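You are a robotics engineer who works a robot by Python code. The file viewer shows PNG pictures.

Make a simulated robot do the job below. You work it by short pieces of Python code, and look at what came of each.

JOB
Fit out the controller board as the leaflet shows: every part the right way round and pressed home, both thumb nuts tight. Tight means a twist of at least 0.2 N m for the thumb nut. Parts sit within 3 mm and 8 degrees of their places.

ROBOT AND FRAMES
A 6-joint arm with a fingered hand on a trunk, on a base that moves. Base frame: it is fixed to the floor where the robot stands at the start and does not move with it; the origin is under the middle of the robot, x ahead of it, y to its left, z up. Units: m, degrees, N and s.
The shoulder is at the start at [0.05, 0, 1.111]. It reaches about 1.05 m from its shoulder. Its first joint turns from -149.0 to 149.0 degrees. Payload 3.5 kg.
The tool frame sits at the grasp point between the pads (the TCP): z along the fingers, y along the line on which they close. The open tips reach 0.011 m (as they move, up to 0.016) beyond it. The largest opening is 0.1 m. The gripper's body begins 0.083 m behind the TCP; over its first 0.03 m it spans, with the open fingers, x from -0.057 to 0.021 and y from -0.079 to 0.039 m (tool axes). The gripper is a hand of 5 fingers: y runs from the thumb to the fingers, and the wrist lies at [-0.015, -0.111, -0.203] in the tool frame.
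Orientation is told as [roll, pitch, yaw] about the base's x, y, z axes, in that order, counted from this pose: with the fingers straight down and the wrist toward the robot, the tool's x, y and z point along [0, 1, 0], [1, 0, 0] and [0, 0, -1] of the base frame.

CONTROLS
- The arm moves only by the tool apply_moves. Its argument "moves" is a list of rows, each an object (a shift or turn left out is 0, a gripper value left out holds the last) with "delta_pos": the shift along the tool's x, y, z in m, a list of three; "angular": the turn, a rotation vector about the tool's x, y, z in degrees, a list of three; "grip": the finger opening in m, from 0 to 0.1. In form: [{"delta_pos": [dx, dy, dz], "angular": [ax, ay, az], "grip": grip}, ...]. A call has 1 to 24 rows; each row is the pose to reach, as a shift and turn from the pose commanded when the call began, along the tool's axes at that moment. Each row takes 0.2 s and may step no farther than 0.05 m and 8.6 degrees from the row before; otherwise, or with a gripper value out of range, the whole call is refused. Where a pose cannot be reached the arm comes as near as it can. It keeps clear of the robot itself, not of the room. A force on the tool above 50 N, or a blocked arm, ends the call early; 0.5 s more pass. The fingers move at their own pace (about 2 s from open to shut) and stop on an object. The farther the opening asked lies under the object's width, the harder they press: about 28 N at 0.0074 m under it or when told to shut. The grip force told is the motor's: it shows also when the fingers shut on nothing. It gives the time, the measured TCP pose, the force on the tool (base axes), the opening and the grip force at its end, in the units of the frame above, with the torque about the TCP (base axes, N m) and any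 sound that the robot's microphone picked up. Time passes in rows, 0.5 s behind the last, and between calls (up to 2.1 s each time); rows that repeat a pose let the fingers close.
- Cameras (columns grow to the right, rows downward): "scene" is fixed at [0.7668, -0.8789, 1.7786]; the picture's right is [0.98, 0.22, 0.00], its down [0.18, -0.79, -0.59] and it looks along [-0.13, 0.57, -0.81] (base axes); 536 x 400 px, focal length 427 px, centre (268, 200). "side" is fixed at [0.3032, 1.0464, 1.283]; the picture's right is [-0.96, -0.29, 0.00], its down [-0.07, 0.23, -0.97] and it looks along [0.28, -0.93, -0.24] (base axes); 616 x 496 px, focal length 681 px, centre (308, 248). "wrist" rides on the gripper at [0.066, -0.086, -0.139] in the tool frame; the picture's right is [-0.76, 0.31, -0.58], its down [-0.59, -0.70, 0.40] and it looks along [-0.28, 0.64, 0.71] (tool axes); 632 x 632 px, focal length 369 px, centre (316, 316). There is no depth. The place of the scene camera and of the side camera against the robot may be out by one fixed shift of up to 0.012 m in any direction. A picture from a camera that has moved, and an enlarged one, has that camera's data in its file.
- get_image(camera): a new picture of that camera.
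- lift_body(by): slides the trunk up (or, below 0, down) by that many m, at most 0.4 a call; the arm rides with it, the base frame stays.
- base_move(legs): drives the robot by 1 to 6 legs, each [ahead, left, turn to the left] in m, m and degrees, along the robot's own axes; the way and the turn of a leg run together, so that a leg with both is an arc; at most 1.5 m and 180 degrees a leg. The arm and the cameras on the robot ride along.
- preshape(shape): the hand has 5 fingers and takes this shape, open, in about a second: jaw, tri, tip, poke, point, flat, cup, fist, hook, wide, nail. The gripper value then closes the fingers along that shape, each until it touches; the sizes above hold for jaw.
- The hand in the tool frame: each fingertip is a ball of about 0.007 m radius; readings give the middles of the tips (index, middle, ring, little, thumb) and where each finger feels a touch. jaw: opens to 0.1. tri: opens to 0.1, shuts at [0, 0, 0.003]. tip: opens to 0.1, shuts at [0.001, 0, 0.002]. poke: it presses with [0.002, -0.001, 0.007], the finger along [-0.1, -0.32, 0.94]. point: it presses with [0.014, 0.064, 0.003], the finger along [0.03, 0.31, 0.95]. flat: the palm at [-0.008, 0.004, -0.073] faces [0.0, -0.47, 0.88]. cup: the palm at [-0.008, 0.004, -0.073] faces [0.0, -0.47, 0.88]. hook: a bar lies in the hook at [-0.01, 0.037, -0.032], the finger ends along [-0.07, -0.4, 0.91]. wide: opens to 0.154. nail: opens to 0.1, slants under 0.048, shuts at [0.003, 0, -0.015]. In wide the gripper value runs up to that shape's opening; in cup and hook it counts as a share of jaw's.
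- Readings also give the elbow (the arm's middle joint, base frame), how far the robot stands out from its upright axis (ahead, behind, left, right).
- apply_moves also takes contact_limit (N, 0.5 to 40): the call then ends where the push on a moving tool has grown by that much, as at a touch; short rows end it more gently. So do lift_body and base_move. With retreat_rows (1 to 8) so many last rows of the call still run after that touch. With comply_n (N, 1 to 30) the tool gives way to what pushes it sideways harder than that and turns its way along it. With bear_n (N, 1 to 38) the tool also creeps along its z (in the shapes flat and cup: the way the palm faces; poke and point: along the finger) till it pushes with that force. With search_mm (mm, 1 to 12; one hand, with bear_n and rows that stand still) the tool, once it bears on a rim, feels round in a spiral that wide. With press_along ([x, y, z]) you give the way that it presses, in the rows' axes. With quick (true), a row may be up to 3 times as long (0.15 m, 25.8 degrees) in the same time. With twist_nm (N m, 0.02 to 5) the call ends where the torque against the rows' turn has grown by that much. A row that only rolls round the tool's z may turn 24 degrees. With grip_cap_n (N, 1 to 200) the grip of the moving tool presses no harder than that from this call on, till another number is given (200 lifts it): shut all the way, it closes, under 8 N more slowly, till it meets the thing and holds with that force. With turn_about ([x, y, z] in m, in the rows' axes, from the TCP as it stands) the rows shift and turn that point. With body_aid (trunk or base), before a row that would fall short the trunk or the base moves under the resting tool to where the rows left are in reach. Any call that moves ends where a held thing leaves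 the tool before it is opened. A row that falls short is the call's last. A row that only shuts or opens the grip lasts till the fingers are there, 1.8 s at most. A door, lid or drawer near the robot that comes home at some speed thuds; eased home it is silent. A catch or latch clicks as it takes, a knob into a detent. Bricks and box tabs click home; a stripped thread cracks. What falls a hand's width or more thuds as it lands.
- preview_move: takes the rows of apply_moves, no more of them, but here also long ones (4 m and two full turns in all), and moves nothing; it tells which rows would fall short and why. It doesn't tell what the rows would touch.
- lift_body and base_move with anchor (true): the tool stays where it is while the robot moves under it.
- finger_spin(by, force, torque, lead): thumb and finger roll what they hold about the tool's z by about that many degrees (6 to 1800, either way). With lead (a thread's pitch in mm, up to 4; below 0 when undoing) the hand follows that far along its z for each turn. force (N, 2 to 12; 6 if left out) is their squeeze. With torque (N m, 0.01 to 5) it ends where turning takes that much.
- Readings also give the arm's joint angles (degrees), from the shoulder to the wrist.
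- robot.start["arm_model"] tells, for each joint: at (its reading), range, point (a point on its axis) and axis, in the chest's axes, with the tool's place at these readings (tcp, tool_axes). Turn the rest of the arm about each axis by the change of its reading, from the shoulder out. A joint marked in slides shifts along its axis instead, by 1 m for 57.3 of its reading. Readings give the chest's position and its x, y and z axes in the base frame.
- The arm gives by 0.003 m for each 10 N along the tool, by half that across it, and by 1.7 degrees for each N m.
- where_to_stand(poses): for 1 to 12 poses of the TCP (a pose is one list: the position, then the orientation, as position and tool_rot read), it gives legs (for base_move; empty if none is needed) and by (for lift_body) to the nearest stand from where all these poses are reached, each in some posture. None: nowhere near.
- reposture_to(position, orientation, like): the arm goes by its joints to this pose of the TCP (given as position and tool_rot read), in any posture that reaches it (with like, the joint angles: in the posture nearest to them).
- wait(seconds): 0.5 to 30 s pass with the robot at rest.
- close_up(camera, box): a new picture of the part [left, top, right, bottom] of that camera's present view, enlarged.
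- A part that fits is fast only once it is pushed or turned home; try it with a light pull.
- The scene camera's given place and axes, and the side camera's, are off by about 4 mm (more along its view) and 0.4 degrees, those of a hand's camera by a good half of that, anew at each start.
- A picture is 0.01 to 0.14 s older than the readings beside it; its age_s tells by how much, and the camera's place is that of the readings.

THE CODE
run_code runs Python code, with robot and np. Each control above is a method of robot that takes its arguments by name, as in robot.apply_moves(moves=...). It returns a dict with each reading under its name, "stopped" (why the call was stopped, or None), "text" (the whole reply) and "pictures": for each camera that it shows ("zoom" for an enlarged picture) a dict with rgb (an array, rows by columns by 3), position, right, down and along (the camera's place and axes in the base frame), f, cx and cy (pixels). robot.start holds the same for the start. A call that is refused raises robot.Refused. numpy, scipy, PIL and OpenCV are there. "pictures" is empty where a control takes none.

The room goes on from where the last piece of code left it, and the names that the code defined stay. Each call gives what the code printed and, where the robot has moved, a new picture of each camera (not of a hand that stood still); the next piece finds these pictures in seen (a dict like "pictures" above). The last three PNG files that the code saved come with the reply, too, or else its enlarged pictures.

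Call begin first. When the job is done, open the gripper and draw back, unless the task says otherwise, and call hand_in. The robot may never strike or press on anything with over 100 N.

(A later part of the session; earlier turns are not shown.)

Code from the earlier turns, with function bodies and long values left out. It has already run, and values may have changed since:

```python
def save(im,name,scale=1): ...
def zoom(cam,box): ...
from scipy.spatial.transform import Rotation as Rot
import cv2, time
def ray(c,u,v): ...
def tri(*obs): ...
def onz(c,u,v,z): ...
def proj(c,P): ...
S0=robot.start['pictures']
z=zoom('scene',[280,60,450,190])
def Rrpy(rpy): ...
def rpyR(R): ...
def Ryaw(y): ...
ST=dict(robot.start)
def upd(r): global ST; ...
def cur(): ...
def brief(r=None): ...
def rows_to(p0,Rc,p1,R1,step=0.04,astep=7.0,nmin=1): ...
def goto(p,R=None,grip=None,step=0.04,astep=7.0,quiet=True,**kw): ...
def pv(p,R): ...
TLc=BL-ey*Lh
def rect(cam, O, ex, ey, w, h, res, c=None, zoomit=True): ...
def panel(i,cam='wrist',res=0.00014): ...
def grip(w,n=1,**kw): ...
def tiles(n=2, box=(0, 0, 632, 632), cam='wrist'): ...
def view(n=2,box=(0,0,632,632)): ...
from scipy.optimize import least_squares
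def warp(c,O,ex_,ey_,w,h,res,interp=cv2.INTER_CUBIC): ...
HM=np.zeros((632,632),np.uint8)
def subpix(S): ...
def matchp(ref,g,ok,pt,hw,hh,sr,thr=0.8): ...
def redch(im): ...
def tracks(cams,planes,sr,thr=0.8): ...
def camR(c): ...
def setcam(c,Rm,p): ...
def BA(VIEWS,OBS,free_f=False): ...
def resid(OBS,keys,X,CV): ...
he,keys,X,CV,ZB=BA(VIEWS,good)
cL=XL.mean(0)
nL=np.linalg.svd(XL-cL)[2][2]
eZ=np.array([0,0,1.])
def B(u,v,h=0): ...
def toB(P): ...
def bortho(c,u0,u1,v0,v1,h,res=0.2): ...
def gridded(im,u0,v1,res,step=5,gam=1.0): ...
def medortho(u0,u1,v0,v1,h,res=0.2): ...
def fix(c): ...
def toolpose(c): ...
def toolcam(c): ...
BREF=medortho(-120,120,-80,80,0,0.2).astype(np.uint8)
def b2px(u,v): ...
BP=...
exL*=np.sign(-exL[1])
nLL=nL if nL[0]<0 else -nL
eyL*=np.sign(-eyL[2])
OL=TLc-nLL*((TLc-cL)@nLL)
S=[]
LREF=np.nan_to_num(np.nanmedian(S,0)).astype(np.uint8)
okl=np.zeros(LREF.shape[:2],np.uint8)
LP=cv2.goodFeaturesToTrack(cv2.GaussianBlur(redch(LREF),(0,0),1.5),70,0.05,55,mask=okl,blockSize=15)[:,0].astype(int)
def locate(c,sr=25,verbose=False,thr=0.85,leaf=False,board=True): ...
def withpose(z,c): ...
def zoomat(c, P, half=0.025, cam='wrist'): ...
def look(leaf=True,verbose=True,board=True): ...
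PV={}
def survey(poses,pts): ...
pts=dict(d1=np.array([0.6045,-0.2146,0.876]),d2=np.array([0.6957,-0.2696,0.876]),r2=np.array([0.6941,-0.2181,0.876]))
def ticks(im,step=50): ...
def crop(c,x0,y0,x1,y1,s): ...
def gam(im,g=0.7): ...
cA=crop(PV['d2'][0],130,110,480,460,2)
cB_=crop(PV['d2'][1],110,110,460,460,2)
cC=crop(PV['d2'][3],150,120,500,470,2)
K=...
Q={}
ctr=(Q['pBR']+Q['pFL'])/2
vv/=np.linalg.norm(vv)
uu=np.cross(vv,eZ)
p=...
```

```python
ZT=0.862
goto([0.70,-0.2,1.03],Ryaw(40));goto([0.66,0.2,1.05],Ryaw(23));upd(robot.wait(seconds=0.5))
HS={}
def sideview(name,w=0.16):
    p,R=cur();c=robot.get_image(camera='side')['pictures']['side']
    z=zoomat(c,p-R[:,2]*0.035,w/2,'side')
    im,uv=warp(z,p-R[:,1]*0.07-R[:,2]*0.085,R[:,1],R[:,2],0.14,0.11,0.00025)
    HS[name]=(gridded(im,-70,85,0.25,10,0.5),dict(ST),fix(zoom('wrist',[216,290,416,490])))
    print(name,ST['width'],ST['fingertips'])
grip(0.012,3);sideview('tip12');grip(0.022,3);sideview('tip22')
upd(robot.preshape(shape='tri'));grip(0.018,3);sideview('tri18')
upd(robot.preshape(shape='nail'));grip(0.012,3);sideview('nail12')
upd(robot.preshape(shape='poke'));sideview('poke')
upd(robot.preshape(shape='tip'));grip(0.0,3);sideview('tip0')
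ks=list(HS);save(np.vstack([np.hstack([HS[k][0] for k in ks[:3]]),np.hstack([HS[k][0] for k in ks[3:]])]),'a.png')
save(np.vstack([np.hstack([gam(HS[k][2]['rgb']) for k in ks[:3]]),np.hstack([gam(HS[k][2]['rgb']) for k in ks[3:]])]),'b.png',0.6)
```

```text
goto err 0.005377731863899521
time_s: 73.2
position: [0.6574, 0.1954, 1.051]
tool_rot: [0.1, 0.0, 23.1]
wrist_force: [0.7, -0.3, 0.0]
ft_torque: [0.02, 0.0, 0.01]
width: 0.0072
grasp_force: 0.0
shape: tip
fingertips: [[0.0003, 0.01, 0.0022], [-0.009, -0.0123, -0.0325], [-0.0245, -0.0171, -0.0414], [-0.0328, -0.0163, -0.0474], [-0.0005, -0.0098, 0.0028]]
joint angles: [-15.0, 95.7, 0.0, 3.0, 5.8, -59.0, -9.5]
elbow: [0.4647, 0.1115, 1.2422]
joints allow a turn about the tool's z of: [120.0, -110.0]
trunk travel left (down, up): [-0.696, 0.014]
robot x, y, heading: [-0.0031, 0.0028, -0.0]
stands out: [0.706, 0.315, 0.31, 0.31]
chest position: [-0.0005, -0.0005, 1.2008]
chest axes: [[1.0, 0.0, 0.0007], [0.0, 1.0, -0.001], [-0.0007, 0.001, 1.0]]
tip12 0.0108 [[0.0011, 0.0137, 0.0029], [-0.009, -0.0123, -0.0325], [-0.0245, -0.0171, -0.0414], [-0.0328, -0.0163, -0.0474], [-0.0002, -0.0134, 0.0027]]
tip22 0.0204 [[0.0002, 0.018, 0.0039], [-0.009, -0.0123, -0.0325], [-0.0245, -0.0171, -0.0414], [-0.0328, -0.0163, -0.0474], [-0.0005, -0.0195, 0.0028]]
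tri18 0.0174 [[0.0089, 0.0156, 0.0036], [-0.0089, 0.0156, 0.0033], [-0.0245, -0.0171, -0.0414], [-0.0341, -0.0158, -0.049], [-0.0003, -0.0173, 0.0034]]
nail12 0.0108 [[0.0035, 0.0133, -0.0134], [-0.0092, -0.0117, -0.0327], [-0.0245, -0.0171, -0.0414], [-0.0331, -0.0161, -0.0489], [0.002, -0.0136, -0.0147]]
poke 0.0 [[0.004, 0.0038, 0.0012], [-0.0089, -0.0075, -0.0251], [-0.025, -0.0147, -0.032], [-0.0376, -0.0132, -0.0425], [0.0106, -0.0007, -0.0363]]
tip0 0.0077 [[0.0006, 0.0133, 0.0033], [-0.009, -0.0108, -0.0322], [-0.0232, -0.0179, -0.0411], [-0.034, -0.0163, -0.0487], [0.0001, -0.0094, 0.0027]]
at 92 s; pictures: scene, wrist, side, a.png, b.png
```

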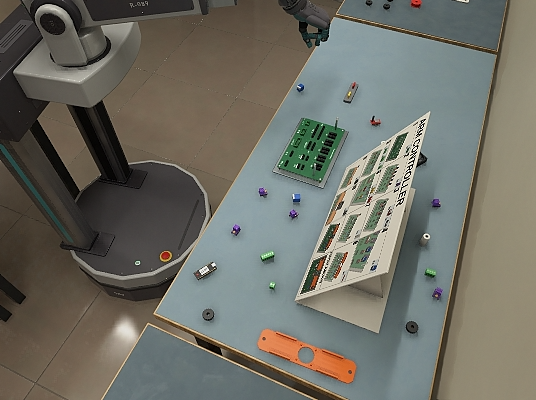

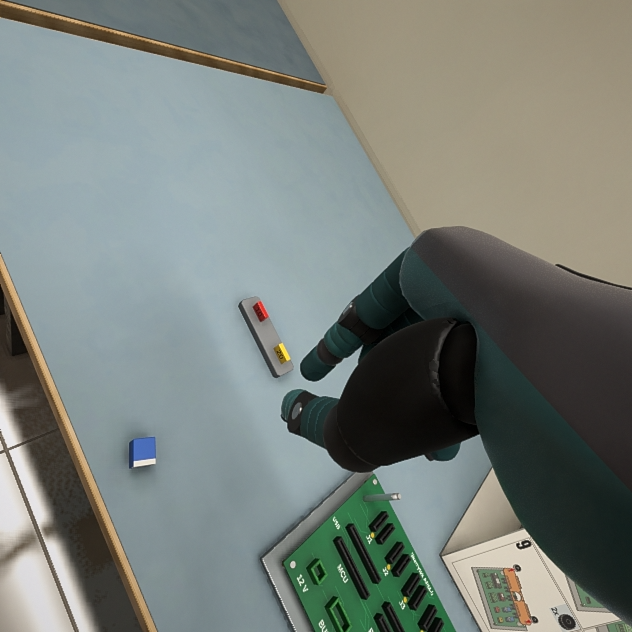

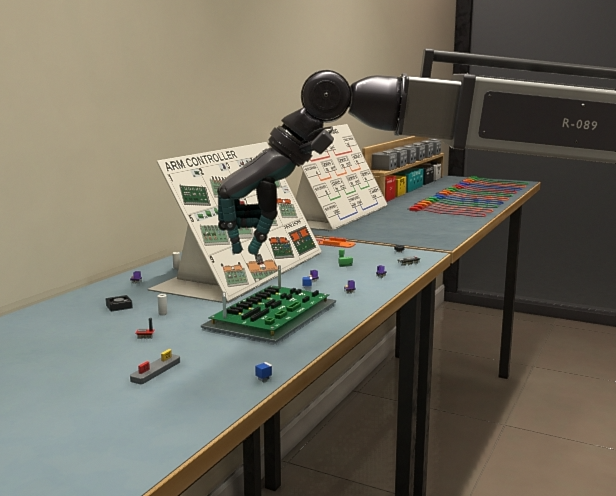

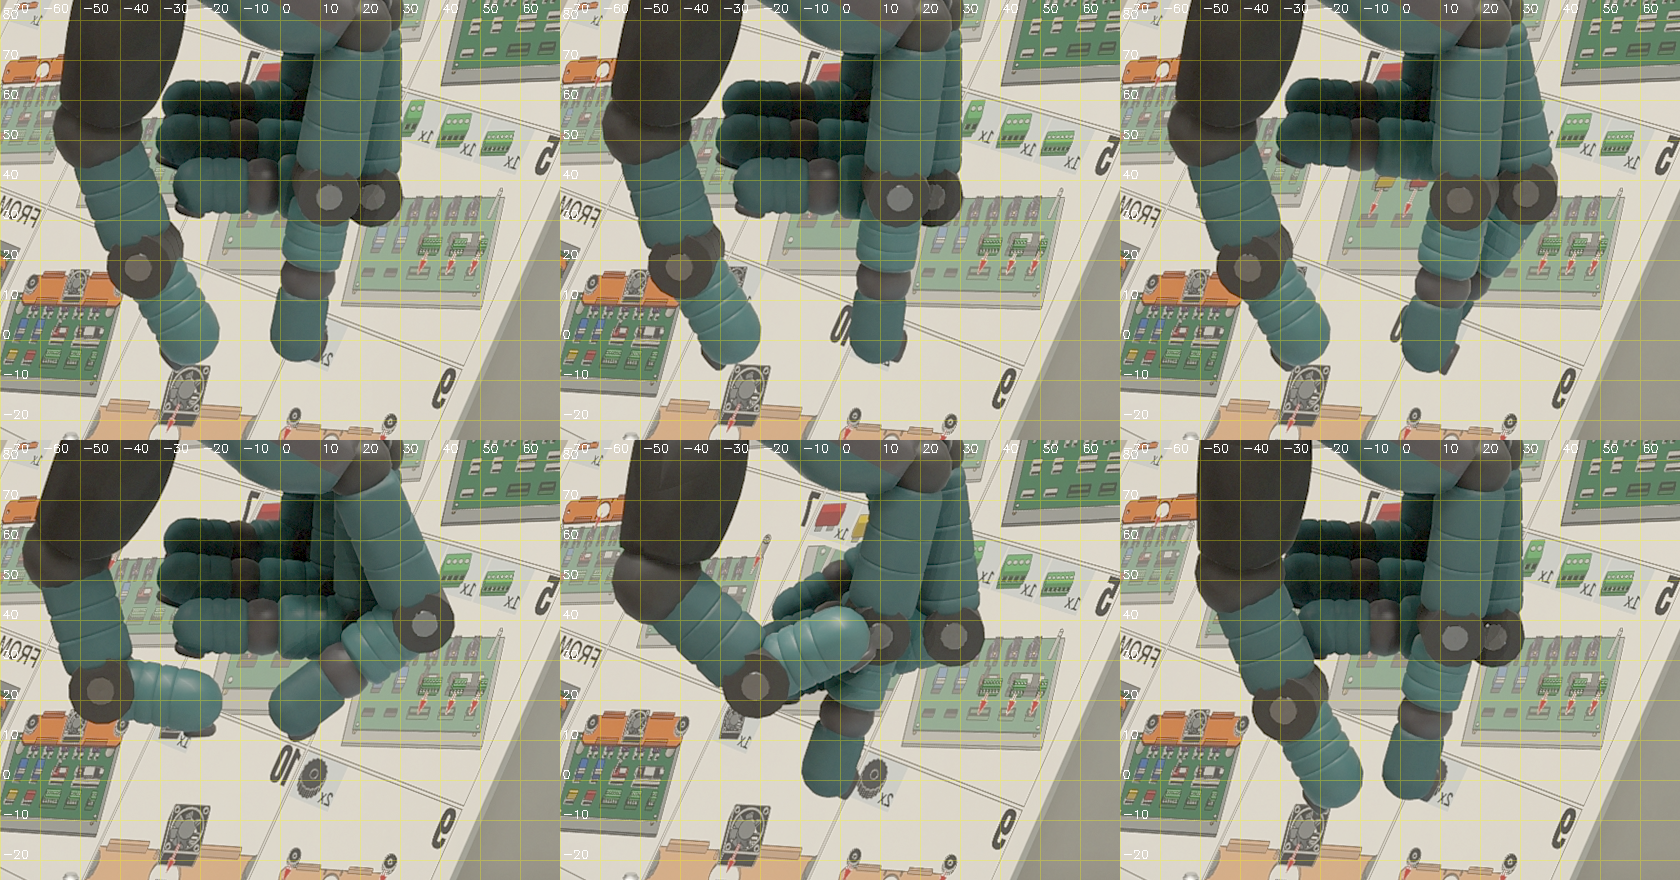

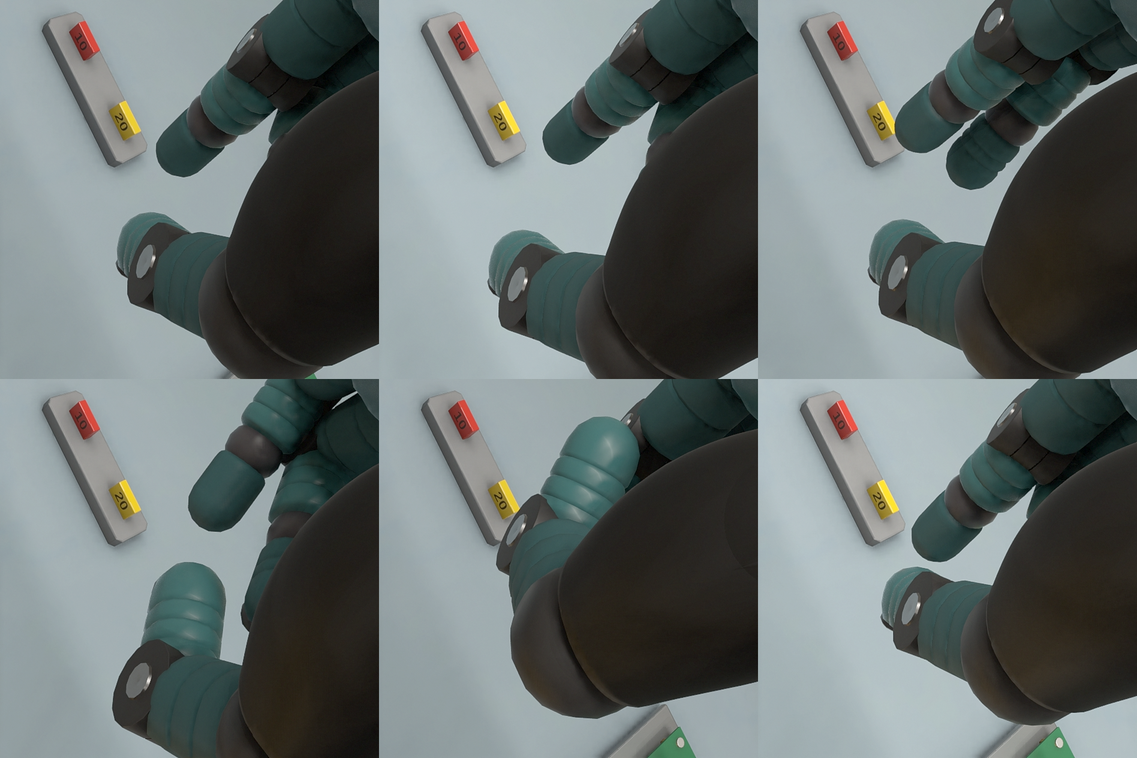

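```python
from scipy.ndimage import map_coordinates
from scipy.optimize import minimize
class Model:
    # mm; u right, v back, z up; origin under the middle
    def __init__(s,boxes,cyls=(),occ=(),step=0.5,rings=()):
        s.boxes=np.array([b[:6] for b in boxes],float).reshape(-1,6);s.cyls=list(cyls);s.occ=np.array(list(s.boxes)+list(occ),float).reshape(-1,6);s.rings=list(rings)
        P=[];T=[];W=[]
        for b in boxes:
            w=b[6] if len(b)>6 else 1.0
            lo=np.array(b[0:6:2],float);hi=np.array(b[1:6:2],float)
            for ax in range(3):
                o=[i for i in range(3) if i!=ax];L=hi[ax]-lo[ax]
                if L<0.7: continue
                n=max(1,int(L/step))
                for i in (lo,hi):
                    for j in (lo,hi):
                        for k in range(n):
                            p=np.zeros(3);p[ax]=lo[ax]+L*(k+.5)/n;p[o[0]]=i[o[0]];p[o[1]]=j[o[1]];P.append(p);T.append(np.eye(3)[ax]);W.append(w)
        for (u,v,r,z) in [(c[0],c[1],c[2],z) for c in s.cyls for z in c[3:5]]+s.rings:
            n=int(2*np.pi*r/step)
            for k in range(n):
                a=2*np.pi*k/n;P.append([u+r*np.cos(a),v+r*np.sin(a),z]);T.append([-np.sin(a),np.cos(a),0]);W.append(1.)
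        s.P=np.array(P);s.T=np.array(T);s.W=np.array(W);s.step=step
    def visible(s,cam):
        P,T,W=s.P,s.T,s.W
        for (u,v,r,z0,z1) in s.cyls:
            d=cam[:2]-[u,v];D=np.linalg.norm(d)
            if D>r*1.01:
                a0=np.arctan2(d[1],d[0]);da=np.arccos(r/D);zs=np.arange(z0+.3,z1,s.step)
                for a in (a0-da,a0+da):
                    P=np.vstack([P,np.stack([0*zs+u+r*np.cos(a),0*zs+v+r*np.sin(a),zs],1)]);T=np.vstack([T,np.tile([0,0,1.],(len(zs),1))]);W=np.concatenate([W,np.ones(len(zs))])
        D=cam-P;D/=np.linalg.norm(D,axis=1)[:,None];D[abs(D)<1e-9]=1e-9
        O=P+D*0.12;vis=np.ones(len(P),bool)
        for b in s.occ:
            t1=(b[0::2]+0.01-O)/D;t2=(b[1::2]-0.01-O)/D
            vis&=~(np.minimum(t1,t2).max(1).clip(0)<np.maximum(t1,t2).min(1))
        for (u,v,r,z0,z1) in s.cyls:
            o=O[:,:2]-[u,v];A=(D[:,:2]**2).sum(1);Bq=(o*D[:,:2]).sum(1);C=(o**2).sum(1)-(r-0.03)**2;ds=Bq**2-A*C;q=np.sqrt(ds.clip(0))
            ta=(z0+.01-O[:,2])/D[:,2];tb=(z1-.01-O[:,2])/D[:,2]
            vis&=~((ds>0)&(np.maximum((-Bq-q)/A,np.minimum(ta,tb)).clip(0)<np.minimum((-Bq+q)/A,np.maximum(ta,tb))))
        return P[vis]/1000,T[vis],W[vis]
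def Rpart(yaw):
    a=np.radians(yaw);return np.array([[np.sin(a),-np.cos(a),0],[np.cos(a),np.sin(a),0],[0,0,1]]).T   # yaw = heading of the part's back (+v)
def partang(R):
    return Rot.from_matrix(R@Rpart(0).T).as_euler('xyz',degrees=True)
def tensor(c,s):
    key=('J',round(s,2))
    if c.get('_id')!=id(c['rgb']): c['_J']={};c['_id']=id(c['rgb'])
    if key not in c['_J']:
        L=np.log(cv2.GaussianBlur(c['rgb'].astype(np.float32),(0,0),0.6)+20);L=cv2.GaussianBlur(L,(0,0),s)
        gx=cv2.Sobel(L,cv2.CV_32F,1,0)/8*s;gy=cv2.Sobel(L,cv2.CV_32F,0,1)/8*s
        c['_J'][key]=np.dstack([(gx*gx).sum(2),(gx*gy).sum(2),(gy*gy).sum(2)])
    return c['_J'][key]
def segdist(o,P,a,b):
    n=max(2,int(np.linalg.norm(b-a)/0.002));C=a+np.linspace(0,1,n)[:,None]*(b-a)
    D=P-o;L=np.linalg.norm(D,axis=1);D=D/L[:,None];t=np.minimum(D@(C-o).T,L[:,None])
    return np.linalg.norm(o+D[:,None]*t[...,None]-C[None],axis=2).min(1)
def fingers(c,st):
    p,R=toolpose(c);ft=np.array(st['fingertips']);th=ft[4];caps=[]
    if st['shape']=='nail': ip=th+[0,-0.023,-0.002]
    else: ip=th+[0.001,-0.013,-0.017]
    mc=ip+[0.001,-0.010,-0.034]
    caps+=[(th,ip,0.0088),(ip,mc,0.0108),(mc,mc+[0,0.005,-0.04],0.016)]
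    for i in ([0] if st['shape'] in('tip','nail','poke') else [0,1] if st['shape']=='tri' else [0,1,2,3]): caps.append((ft[i],ft[i]+([0.003,0.005,-0.035] if st['shape']!='nail' else [0,0.03,-0.02]),0.0078))
    return [(p+R@a,p+R@b,r) for a,b,r in caps]
def prep(M,c,R,t):
    P,T,W=M.visible(R.T@(c['position']-t)*1000)
    Pw=P@R.T+t;ok=np.ones(len(P),bool)
    for a,b,r in c.get('caps',[]): ok&=segdist(c['position'],Pw,a,b)>r
    uv=proj(c,Pw);H,Wd=c['rgb'].shape[:2];ok&=(uv[:,0]>2)&(uv[:,1]>2)&(uv[:,0]<Wd-2)&(uv[:,1]<H-2)
    tt=proj(c,Pw+T@R.T*1e-4)-uv;ln=np.linalg.norm(tt,axis=1);tt/=ln[:,None]+1e-9
    W=W*ln/max(ln.max(),1e-9)
    return P[ok],tt[ok],W[ok]
def resp(c,J,Pw,tt,W):
    uv=(proj(c,Pw)-0.5).astype(np.float32)
    if uv.ndim==2: uv=uv[None]
    j=cv2.remap(J,uv[...,0],uv[...,1],cv2.INTER_LINEAR)
    nx,ny=-tt[:,1],tt[:,0]
    rn=np.sqrt((j[...,0]*nx*nx+2*j[...,1]*nx*ny+j[...,2]*ny*ny).clip(0));rt=np.sqrt((j[...,0]*ny*ny-2*j[...,1]*nx*ny+j[...,2]*nx*nx).clip(0))
    r=(rn-1.5*rt).clip(0)
    return (r/(r+0.06))@W/max(W.sum(),1e-9)
def pxmm(c,t): return c['f']/((t-c['position'])@c['along'])/1000
def search(M,cs,t0,yaws,rng=0.008,stp=0.0005,blur=0.4,Rb=None,zr=0):
    g=np.arange(-rng,rng+1e-9,stp);gz=np.arange(-zr,zr+1e-9,stp);D=np.stack(np.meshgrid(g,g,gz),-1).reshape(-1,3);best=[]
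    for y in yaws:
        R=Rpart(y) if Rb is None else Rb(y);S=0
        for c in cs:
            P,tt,W=prep(M,c,R,t0);k=max(1,len(P)//350);P,tt,W=P[::k],tt[::k],W[::k]
            S=S+resp(c,tensor(c,max(0.8,blur*pxmm(c,t0))),(P@R.T+t0)[None]+D[:,None],tt,W)
        i=np.argmax(S);best.append((S[i]/len(cs),y,R,t0+D[i]))
    best.sort(key=lambda b:-b[0]);return best
def refine(M,cs,R,t,dof='table',blurs=(0.25,0.12,0.07),piv=np.array([0,0,0.012]),prior=None):
    ix={'table':[0,1,5],'tablez':[0,1,2,5],'all':[0,1,2,3,4,5],'xy':[0,1],'xyz':[0,1,2],'tilt':[0,1,2,3,4]}[dof]
    for bl in blurs:
        pre=[(c,tensor(c,max(0.8,bl*pxmm(c,t))))+prep(M,c,R,t) for c in cs]
        def mk(x):
            d=np.zeros(6);d[ix]=x;Rn=Rot.from_rotvec(d[3:]*0.08).as_matrix()@R;return Rn,t+R@piv-Rn@piv+d[:3]/1000
        def f(x):
            Rn,tn=mk(x);return -np.mean([resp(c,J,P@Rn.T+tn,tt,W)[0] for c,J,P,tt,W in pre])+(prior(Rn,tn) if prior else 0)
        n=len(ix)
        s=minimize(f,np.zeros(n),method='Nelder-Mead',options=dict(initial_simplex=np.vstack([np.zeros(n),np.eye(n)*bl*1.5]),xatol=0.004,fatol=1e-5,maxfev=900))
        R,t=mk(s.x)
    return R,t,-s.fun
def draw(M,c,R,t,half=None,size=420,g=0.7,col=(0,255,0),extra=None):
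    P,tt,W=prep(M,c,R,t);Pw=P@R.T+t;uv=proj(c,Pw);ctr=(uv.min(0)+uv.max(0))/2;h=(half*pxmm(c,t)) if half else (uv.max(0)-uv.min(0)).max()*0.62
    s=size/2/h;A=np.array([[s,0,size/2-s*(ctr[0]-.5)-.5],[0,s,size/2-s*(ctr[1]-.5)-.5]])
    im=np.ascontiguousarray(gam(cv2.warpAffine(c['rgb'],A,(size,size),flags=cv2.INTER_CUBIC),g))
    for q in (uv-ctr)*s+size/2:
        if 0<=q[0]<size and 0<=q[1]<size: im[int(q[1]),int(q[0])]=col; im[int(q[1]),max(0,int(q[0])-1)]=col
    if extra is not None:
        for q in (proj(c,extra)-ctr)*s+size/2: cv2.drawMarker(im,(int(q[0]),int(q[1])),(255,0,0),0,7)
    return im
def pins(us,vs,z0,z1,w=0.45): return [(u-w,u+w,v-w,v+w,z0,z1) for u in us for v in vs]
MD={}
MD['drv']=Model([(-7.62,7.62,-10.16,10.16,8.5,10.1),(-7.55,-5.15,-10.1,10.1,6,8.5,.6),(5.15,7.55,-10.1,10.1,6,8.5,.6)]+[(u-.55,u+.55,-3,9,10.1 if abs(u)>5 else 13,23.1,1 if abs(u)>5 else .35) for u in np.linspace(-5.45,5.45,6)]+pins((-6.35,6.35),np.linspace(-8.89,8.89,8),0,10.7),cyls=[(0,-6.9,2.6,10.1,13.2)],occ=[(-6,6,-3,9,10.1,13)])
POSE={}
for k in ('d1','d2'):
    t0_=time.time();cs=[c for c in PV[k] if c is not PV['d2'][2]]
    t0=np.array([*pts[k][:2],ZT])+[0.005,0,0]
    b=search(MD['drv'],cs[:2],t0,range(0,360,6),0.006);print([(round(x[0],3),x[1]) for x in b[:5]])
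    R,t,s=refine(MD['drv'],cs,b[0][2],b[0][3],'tablez');print(k,t,partang(R),s,time.time()-t0_);POSE[k]=(R,t)
    save(np.hstack([draw(MD['drv'],c,R,t) for c in cs]),k+'.png')
```

```text
[(np.float64(0.649), 210), (np.float64(0.497), 216), (np.float64(0.462), 204), (np.float64(0.445), 30), (np.float64(0.416), 222)]
d1 [ 0.6089 -0.2189  0.8616] [   0.        0.     -149.6736] 0.5441596415778578 9.604506015777588
[(np.float64(0.572), 234), (np.float64(0.447), 228), (np.float64(0.438), 240), (np.float64(0.384), 54), (np.float64(0.368), 222)]
d2 [ 0.7009 -0.2689  0.862 ] [   0.        0.     -126.1587] 0.6101471305669395 9.03400731086731
at 92 s; pictures: d1.png, d2.png
```

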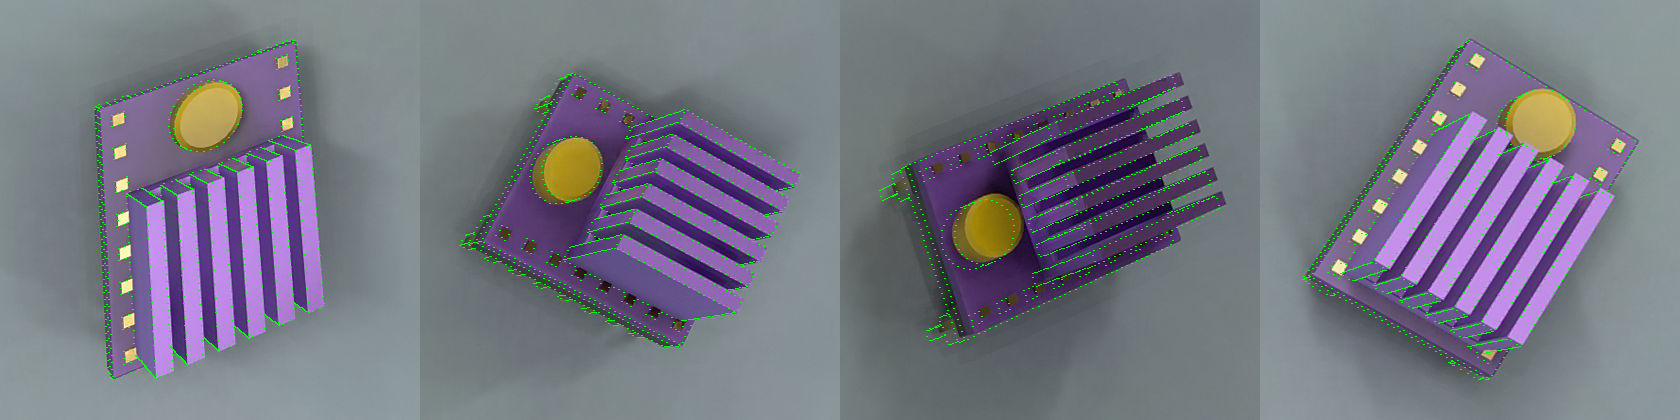

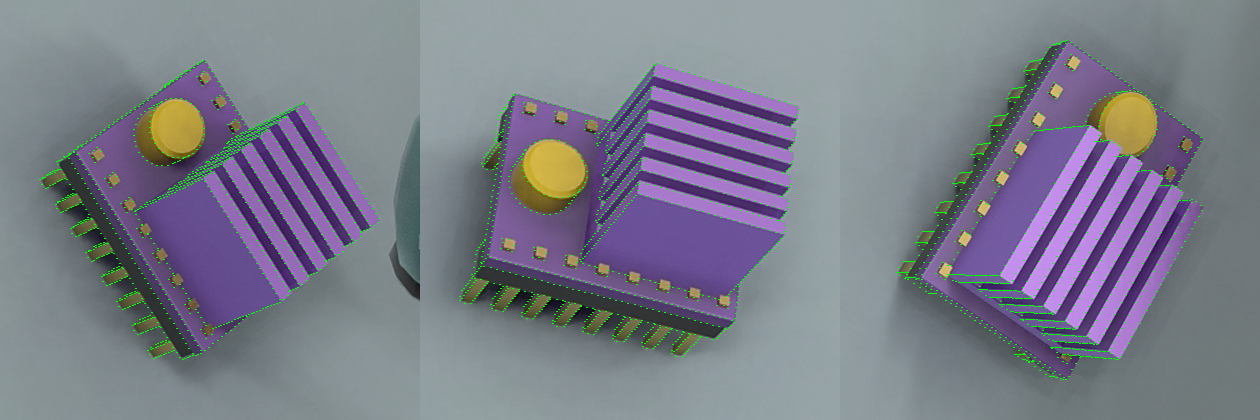

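```python
aL=np.array([-nLL[0],-nLL[1],0]);aL/=np.linalg.norm(aL);bL=exL.copy()
# leaflet corners from localised views
im,uv=warp(CV[7],OL-exL*0.02-eyL*0.02,exL,eyL,0.46,0.34,0.001);im2,uv=warp(CV[0],OL-exL*0.02-eyL*0.02,exL,eyL,0.46,0.34,0.001)
save(np.hstack([gridded(im,-20,20,1,20),gridded(im2,-20,20,1,20)]),'a.png',1.5)
zs=zoom('scene',[340,230,470,350]);zd=zoom('side',[110,215,240,315])
save(np.hstack([ticks(np.pad(zs['rgb'],((0,96),(0,0),(0,0)))),ticks(zd['rgb'])]),'b.png')
print(OL,aL,bL,eyL)
```

```text
[ 0.9619 -0.1117  1.1291] [ 0.9868 -0.1617  0.    ] [-0.1617 -0.9868  0.    ] [-0.4937  0.0809 -0.8659]
at 94 s; pictures: a.png, b.png
```

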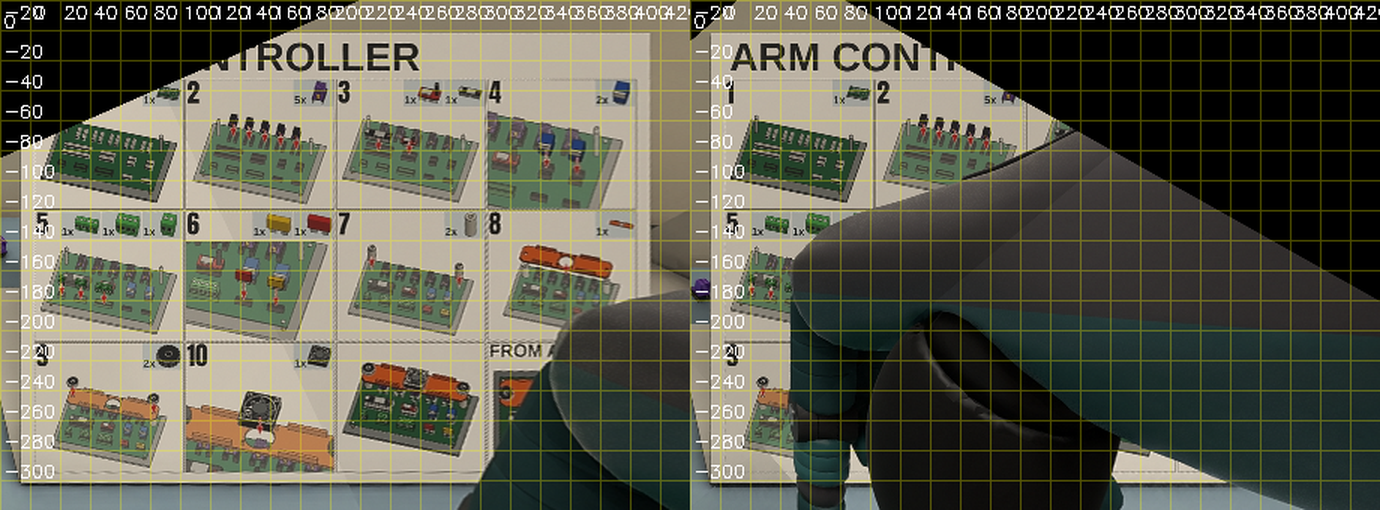

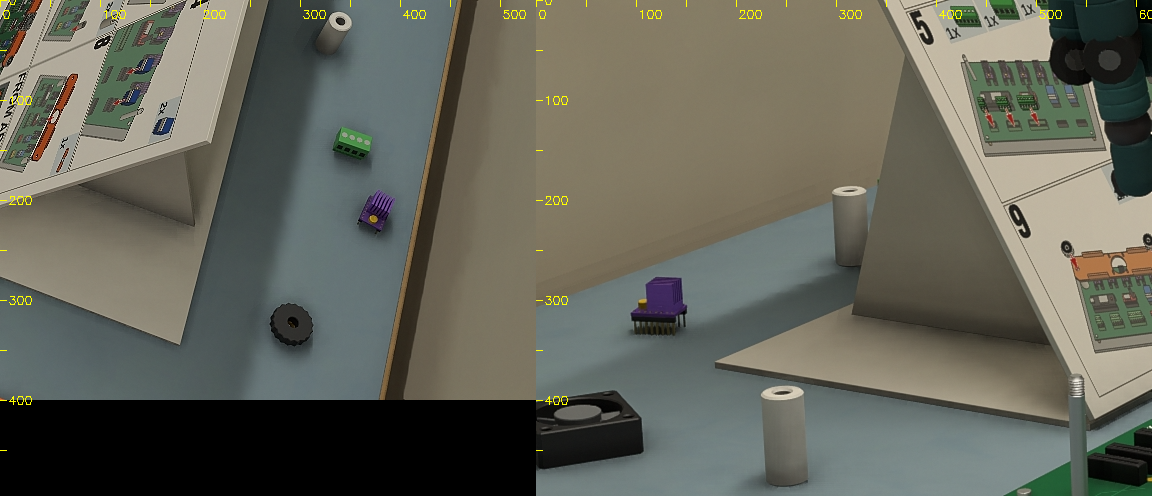

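```python
goto([0.60,0.25,1.15],Ryaw(20))
def corresp(c,sr,thr=0.7):
    H,W=c['rgb'].shape[:2];P=[];U=[]
    im,uv=bortho(c,-120,120,-80,80,0,0.2);ref=cv2.GaussianBlur(redch(BREF),(0,0),1.5)
    ok=(uv[...,0]>3)&(uv[...,0]<W-3)&(uv[...,1]>3)&(uv[...,1]<H-3);g=redch(im)
    for u,v,a_,b_ in BP:
        x,y=b2px(u,v);x=int(x);y=int(y)
        m=matchp(ref,g,ok,(x,y),int(a_*5),int(b_*5),sr,thr)
        if m: P.append(B((x+.5)*.2-120,80-(y+.5)*.2));U.append(proj(c,B((m[0]+.5)*.2-120,80-(m[1]+.5)*.2)))
    im,uv=warp(c,OL,exL,eyL,0.42,0.3,0.0004)
    ok=(uv[...,0]>3)&(uv[...,0]<W-3)&(uv[...,1]>3)&(uv[...,1]<H-3);g=redch(im);rl=cv2.GaussianBlur(redch(LREF),(0,0),1)
    for x,y in LP:
        m=matchp(rl,g,ok,(x,y),20,20,sr,thr)
        if m: P.append(OL+(exL*(x+.5)+eyL*(y+.5))*.0004);U.append(proj(c,OL+(exL*(m[0]+.5)+eyL*(m[1]+.5))*.0004))
    return np.array(P).reshape(-1,3),np.array(U).reshape(-1,2)
FC={}
for cam,boxes in dict(scene=[[270,110,360,195],[290,150,430,300]],side=[[200,260,330,350],[155,135,325,300]]).items():
    Z=[zoom(cam,b) for b in boxes];c0=S0[cam];c=c0
    for sr in (70,10):
        CO=[corresp(withpose(z,c),sr) for z in Z]
        def mk(x): return setcam(c0,Rot.from_rotvec(x[:3]).as_matrix()@camR(c0),c0['position']+x[3:])
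        def f(x): return np.concatenate([((proj(withpose(z,mk(x)),P)-U)/0.3).ravel() for z,(P,U) in zip(Z,CO)]+[x[:3]/0.007,x[3:]/0.01])
        s=least_squares(f,np.zeros(6),x_scale=0.001,loss='soft_l1');s=least_squares(f,s.x,x_scale=0.001,loss='cauchy');c=mk(s.x)
        print(cam,[len(P) for P,U in CO],np.median(abs(f(s.x)))*0.3,np.degrees(s.x[:3]),s.x[3:]*1000)
    FC[cam]=c
LO=OL-exL*0.006+eyL*0.303;print(LO)
def toL(P): d=np.asarray(P)-LO;return np.stack([d@aL,d@bL,np.asarray(P)[...,2]-ZT],-1)
def fromL(a,b,h=0): P=LO+aL*a+bL*b;P[2]=ZT+h;return P
zs=withpose(zs,FC['scene']);zd=withpose(zd,FC['side'])
for n,(c,u,v,h) in dict(baseBR=(zs,180,345,.003),finR=(zs,195,225,.003),finL=(zd,316,314,.003),baseBL=(zd,179,363,.003),edge1=(zs,386,399,0),edge2=(zs,459,2,0),nut=(zs,292,322,.01),d5=(zs,375,212,.01),t4=(zs,354,139,.018),sp1=(zs,340,21,.034),d4=(zd,122,332,0),sp1b=(zd,315,263,0),sp2=(zd,248,482,0)).items():
    P=onz(c,u,v,ZT+h);print(n,P,toL(P))
```

```text
goto err 0.004924428900898085
time_s: 95.3
position: [0.6025, 0.2542, 1.1506]
tool_rot: [-0.2, 0.0, 20.2]
wrist_force: [0.1, -0.1, -0.1]
ft_torque: [-0.02, 0.02, 0.02]
width: 0.0055
grasp_force: 0.0
shape: tip
fingertips: [[0.0008, 0.0116, 0.0028], [-0.0086, -0.0127, -0.032], [-0.0241, -0.0174, -0.0408], [-0.0341, -0.0156, -0.0481], [0.0009, -0.0068, 0.0046]]
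joint angles: [-23.8, 107.2, 0.0, 2.3, -2.4, -70.3, 3.7]
elbow: [0.4184, 0.1629, 1.3247]
joints allow a turn about the tool's z of: [100.0, -60.0]
trunk travel left (down, up): [-0.696, 0.014]
robot x, y, heading: [-0.0031, 0.0028, -0.0]
stands out: [0.649, 0.315, 0.31, 0.31]
chest position: [-0.0008, -0.0003, 1.2008]
chest axes: [[1.0, -0.0001, 0.0009], [0.0001, 1.0, -0.0012], [-0.0009, 0.0012, 1.0]]
scene [27, 65] 0.04144841480801631 [-0.2328 -0.0125  0.2366] [ 5.5609  5.8444 -3.0396]
scene [27, 67] 0.036729427868920084 [-0.2316 -0.0113  0.2361] [ 5.5719  5.8495 -3.0829]
side [7, 67] 0.039121846142762706 [ 0.1547 -0.0404  0.1521] [ 3.0855  6.1306 -0.4349]
side [24, 68] 0.033339780456197426 [ 0.1556 -0.0447  0.1569] [ 2.9407  6.1235 -0.4424]
[ 0.8133 -0.0813  0.8667]
baseBR [ 0.9359 -0.5262  0.865 ] [0.1929 0.4192 0.003 ]
finR [ 0.9396 -0.4416  0.865 ] [0.183  0.3351 0.003 ]
finL [ 0.9805 -0.1928  0.865 ] [0.183  0.0829 0.003 ]
baseBL [ 1.0023 -0.1105  0.865 ] [ 0.1913 -0.0018  0.003 ]
edge1 [ 1.0658 -0.5307  0.862 ] [0.3218 0.4027 0.    ]
edge2 [ 1.1214 -0.217   0.862 ] [0.326  0.0841 0.    ]
nut [ 1.0039 -0.4978  0.872 ] [0.2554 0.3802 0.01  ]
d5 [ 1.0562 -0.4085  0.872 ] [0.2927 0.2836 0.01  ]
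t4 [ 1.0397 -0.3607  0.88  ] [0.2686 0.2391 0.018 ]
sp1 [ 1.0246 -0.2769  0.896 ] [0.2402 0.1588 0.034 ]
d4 [ 1.0547 -0.1519  0.862 ] [0.2497 0.0306 0.    ]
sp1b [ 1.0256 -0.2776  0.862 ] [0.2413 0.1594 0.    ]
sp2 [0.9047 0.0078 0.862 ] [ 0.0758 -0.1027  0.    ]
at 95 s; pictures: scene, wrist, side, 264_zoom.png, 265_zoom.png, 266_zoom.png
```

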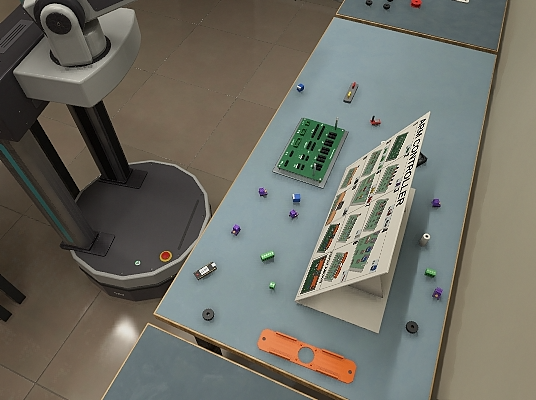

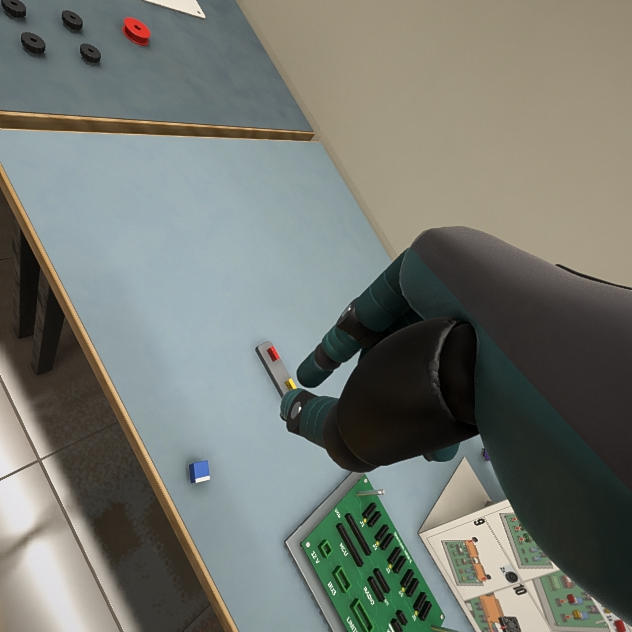

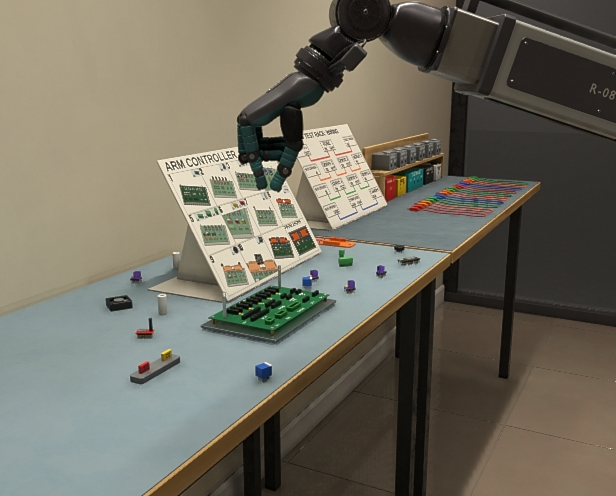

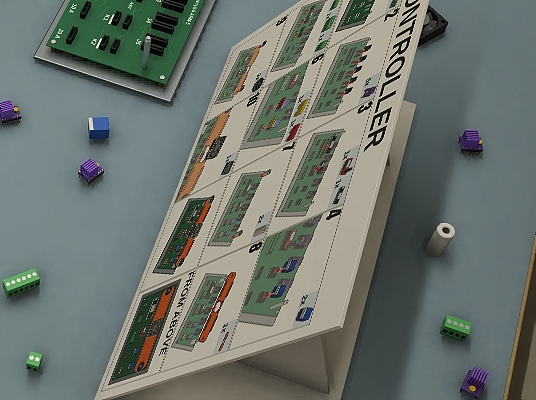

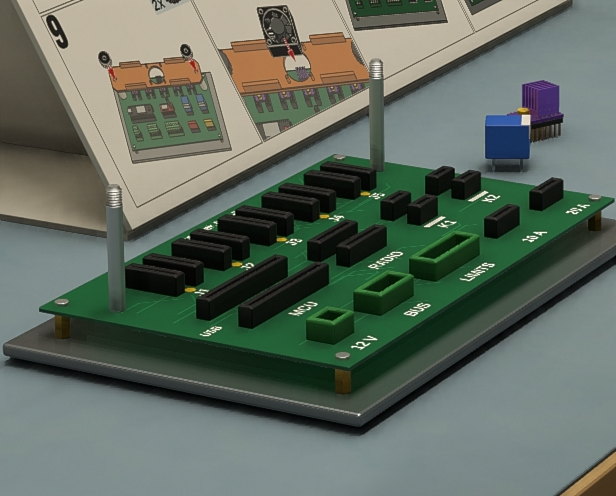

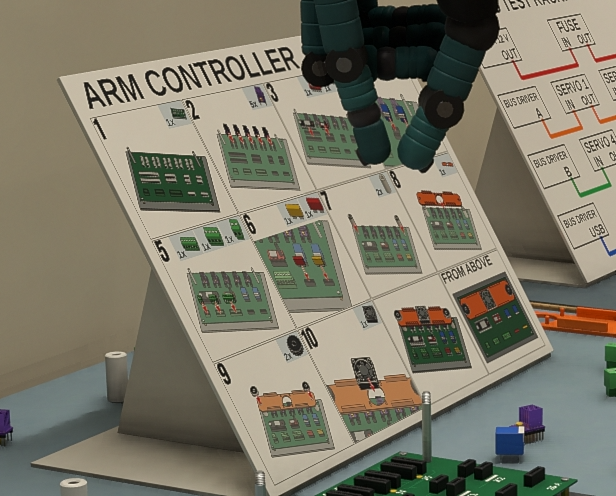

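```python
from scipy.spatial import cKDTree
pc=[LO+exL*b-eyL*s_-nLL*d for b in np.linspace(0,0.419,85) for s_ in np.linspace(0,0.301,61) for d in (0,0.004)]
pc+=[fromL(a,b,0.003) for a in np.linspace(0,0.193,39) for b in np.linspace(0,0.419,85)]
for b in (0.083,0.335):
    pc+=[fromL(a,b,h) for h in np.linspace(0,0.24,49) for a in np.linspace(h*0.577,0.183+(0.145-0.183)*h/0.24,25)]
LTREE=cKDTree(np.array(pc))
HSPH=np.array([(0,15,-85,22),(-20,15,-85,22),(-38,15,-85,22),(2,-20,-110,25),(-35,-20,-110,25),(-15,-50,-130,33),(-15,-70,-150,40),(-15,-111,-203,52),(66,-86,-143,20),(45,-95,-165,18),(0,-45,-50,14),(0,-35,-85,18),(0,-30,-16,11),(0,24,-32,9),(0,25,-55,9),(-11,32,-32,9),(-28,30,-42,9),(-48,25,-50,10),(-9,-12,-32,8),(-25,-17,-41,8),(-33,-16,-48,8),(-40,5,-48,10),(0,15,3,7.5),(0,-15,3,7.5)])/1000
def shoulder():
    ax=np.array(ST['chest axes']);return np.array(ST['chest position'])+ax[0]*0.0515
def spheres(p,R,sh=None):
    sh=shoulder() if sh is None else sh
    C=p+HSPH[:,:3]@R.T;r=HSPH[:,3];w=C[7];L=np.linalg.norm(w-sh);d=(w-sh)/L
    ds=np.arange(0.04,L-0.05,0.02);ra=np.where(ds<0.09,0.042,np.where(L-ds<0.42,0.095,0.058))
    return np.vstack([C,w-ds[:,None]*d]),np.concatenate([r,ra])
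def clear(p,R,sh=None):
    C,r=spheres(p,R,sh);dl=LTREE.query(C)[0]-r;Lc=toL(C);dw=0.333-0.013*(Lc[:,1]-0.084)-Lc[:,0]-r
    dt=np.where(Lc[:,0]>-0.28-r,Lc[:,2]-r,1);dt[22:24]=1
    return dict(leaf=round(float(dl.min()),4),il=int(dl.argmin()),wall=round(float(dw.min()),4),iw=int(dw.argmin()),table=round(float(dt.min()),4))
def pathclear(p0,Ra,p1,Rb,n=25,sh=None):
    rv=Rot.from_matrix(Ra.T@Rb).as_rotvec();cs=[clear(p0+(np.asarray(p1)-p0)*s,Ra@Rot.from_rotvec(rv*s).as_matrix(),sh) for s in np.linspace(0,1,n)[1:]]
    return min(min(c['leaf'],c['wall'],c['table']) for c in cs)
class Halt(Exception): pass
def go(p,R=None,margin=0.008,settle=True,grip=None,step=0.04,astep=7,**kw):
    p=np.asarray(p,float)
    if R is None: R=cur()[1]
    m=pathclear(*cur(),p,R)
    if m<margin: raise Halt('clearance %.4f %s'%(m,clear(p,R)))
    p0,Rc=cur();rows=rows_to(p0,Rc,p,R,step,astep)
    if len(rows)>2:
        t=robot.preview_move(moves=rows if len(rows)<=24 else rows_to(p0,Rc,p,R,0.1,20))['text']
        if not t.startswith('every row'): raise Halt(t)
    if grip is not None:
        for q in rows: q['grip']=float(grip)
    if len(rows)>22:
        mid=rows_to(p0,Rc,p,R,1,1000,2)[0]
        go(p0+Rc@mid['delta_pos'],Rc@Rot.from_rotvec(mid['angular'],degrees=True).as_matrix(),margin,False,grip,step,astep,**kw)
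        return go(p,R,margin,settle,grip,step,astep,**kw)
    if settle: rows+= [rows[-1]]*2
    r=upd(robot.apply_moves(moves=rows,**kw))
    if r['stopped']: brief(); raise Halt(r['stopped'])
    return r
def turn_to(p,yaw,**kw):
    # go with yaw unwrapped about the arm's heading
    p0,Rc=cur();y0=rpyR(Rc)[2];sh=shoulder();hd=np.degrees(np.arctan2(*(p0-sh)[[1,0]]))
    y0=(y0-hd+180)%360-180+hd;n=int(np.ceil(abs(yaw-y0)/120))
    for i in range(1,n): go(p0+(np.asarray(p)-p0)*i/n,Ryaw(y0+(yaw-y0)*i/n),settle=False,**kw)
    return go(p,Ryaw(yaw),**kw)
ims=[]
for k in ['tip12','tip22','tri18']:
    c=toolcam(HS[k][2]);im=gam(c['rgb']).copy()
    for i in (0,1,4):
        P=np.array(HS[k][1]['fingertips'][i]);d=P-c['position'];d/=np.linalg.norm(d);e1=np.cross(d,[1,0,0]);e1/=np.linalg.norm(e1);e2=np.cross(d,e1)
        for a in np.linspace(0,6.28,60):
            q=proj(c,P+0.007*(e1*np.cos(a)+e2*np.sin(a)));cv2.circle(im,(int(q[0]),int(q[1])),1,(255,255,0),-1)
    ims.append(im[100:560,100:500])
save(np.hstack(ims),'a.png');print(pxmm(c,np.zeros(3)))
```

```text
6.835923544641306
at 95 s; pictures: a.png
```

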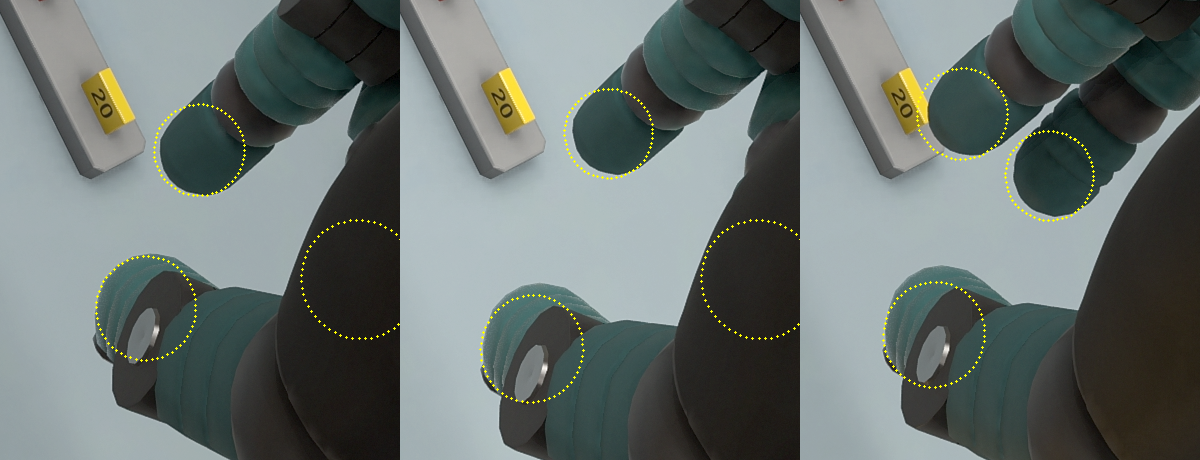

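```python
def shot(t,half=0.025,leaf=True,board=True):
    c=robot.get_image(camera='wrist')['pictures']['wrist']
    c=locate(c,leaf=leaf,board=board,thr=0.8) if (leaf or board) else fix(c)
    z=zoomat(c,t+np.array([0,0,0.012]),half);z['caps']=fingers(z,ST);z['n']=c.get('n',0);z['corr']=c.get('corr',np.zeros(6));return z
def meas_table(M,R,t,half=0.025,rng=0.004,dy=4,show='a.png',dof='tablez',**kw):
    z=shot(t,half,**kw);y=partang(R)[2]
    b=search(M,[z],t,y+np.arange(-dy,dy+.1,2),rng)
    R,t1,s=refine(M,[z],b[0][2],b[0][3],'table',blurs=(0.25,0.12));R2,t2,s2=refine(M,[z],R,t1,'tablez',blurs=(0.12,0.07))
    print('table fit',t1,'free z',((t2-t1)*1000).round(2),'yaw',partang(R2)[2].round(2),'score',round(s2,3),'n',z['n'],'corr',(z['corr'][3:]*1000).round(1))
    if dof=='tablez' and abs(t2[2]-t1[2])<0.0025: R,t1=R2,t2
    if show: save(draw(M,z,R,t1,size=500,half=half*900),show)
    return z,R,t1
def relmove(z,p,R=None,step=0.01,rot=False,n=1,**kw):
    p0,Rc=toolpose(z);rows=rows_to(p0,Rc,p,R if (rot and R is not None) else Rc,step,4)
    rows+=[rows[-1]]*n
    r=upd(robot.apply_moves(moves=rows,**kw))
    if r['stopped']: print('STOP',r['stopped'])
    return r
R,t=POSE['d2'];yaw=partang(R)[2]
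GP=np.array([0,0.003,0.0232])
turn_to([0.62,-0.05,1.05],-40);turn_to([0.68,-0.25,0.98],-100)
turn_to(t+R@GP+[0,0,0.03],yaw,grip=0.024)
grip(0.024,2);print(ST['fingertips'],ST['width'],clear(*cur()))
z,R,t=meas_table(MD['drv'],R,t)
p,Rt=toolpose(z);print('rel',Rt.T@(t+R@GP-p)*1000,rpyR(Rt))
```

```text
Traceback (most recent call last):
  File "code27", line 22, in <module>
    turn_to([0.62,-0.05,1.05],-40);turn_to([0.68,-0.25,0.98],-100)
    ~~~~~~~^^^^^^^^^^^^^^^^^^^^^^^
  File "code26", line 48, in turn_to
    return go(p,Ryaw(yaw),**kw)
  File "code26", line 32, in go
    if not t.startswith('every row'): raise Halt(t)
                                      ^^^^^^^^^^^^^
Halt: would fall short: row 4, 5, 6, 7, 8, 9 (row 4: joint 3 at its end (1 is at the shoulder); short by 0.036 m and 7.0 degrees; the last pose is in reach with the trunk moved by -0.05 m; with body_aid the robot looks for a place from which the rows are in reach)
fingertips at the last pose, as now bent (base frame): [[0.629, -0.059, 1.045], [0.604, -0.052, 1.081], [0.591, -0.06, 1.09], [0.586, -0.067, 1.097], [0.615, -0.047, 1.045]]
at 95 s; pictures: scene, wrist, side
```

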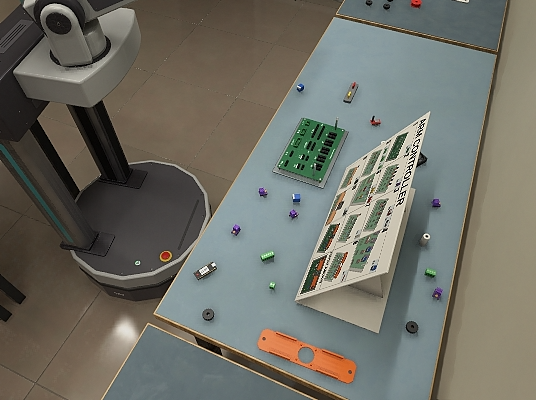

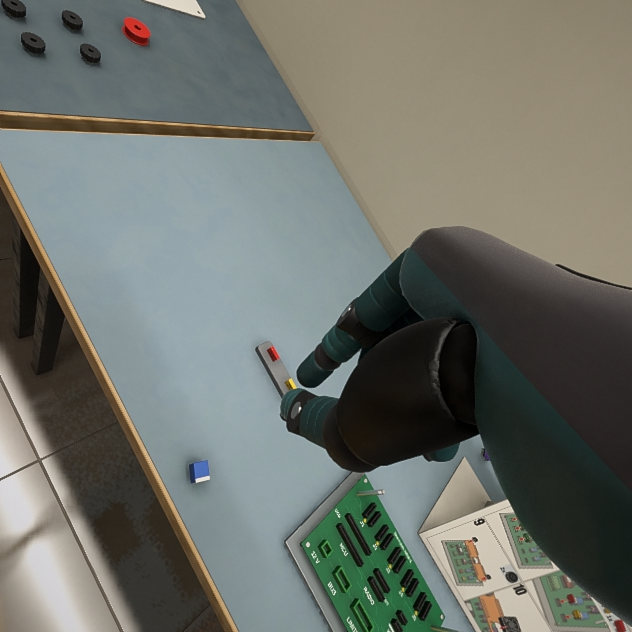

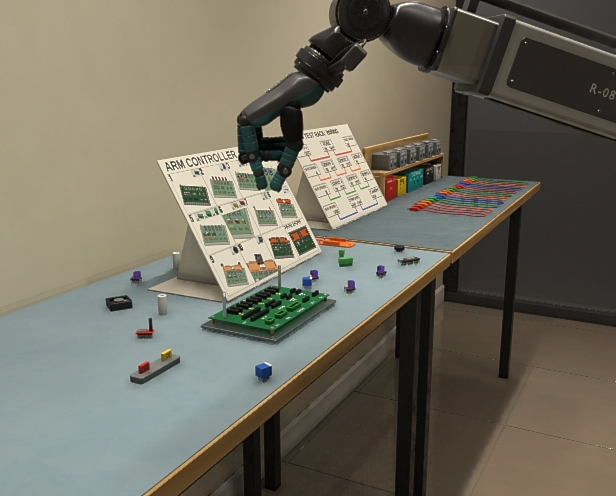

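```python
turn_to([0.68,0.1,1.05],0);turn_to([0.69,-0.1,1.0],-40);turn_to([0.68,-0.25,0.98],-100)
turn_to(t+R@GP+[0,0,0.03],yaw,grip=0.024)
grip(0.024,2);print(ST['fingertips'],ST['width'],clear(*cur()))
z,R,t=meas_table(MD['drv'],R,t)
p,Rt=toolpose(z);print('rel',Rt.T@(t+R@GP-p)*1000,rpyR(Rt))
```

```text
[[-0.0003, 0.0191, 0.0039], [-0.0093, -0.0111, -0.032], [-0.0245, -0.0161, -0.0398], [-0.033, -0.016, -0.0491], [0.0001, -0.0203, 0.0032]] 0.0256 {'leaf': 0.0591, 'il': 8, 'wall': 0.2937, 'iw': 8, 'table': 0.0567}
table fit [ 0.7009 -0.2689  0.862 ] free z [-0.62 -0.17 -1.14] yaw -126.15 score 0.532 n 10 corr [0.1 0.5 0.2]
rel [-2.538   1.1482 30.0779] [  -0.0803   -0.0403 -125.904 ]
at 105 s; pictures: scene, wrist, side, a.png
```

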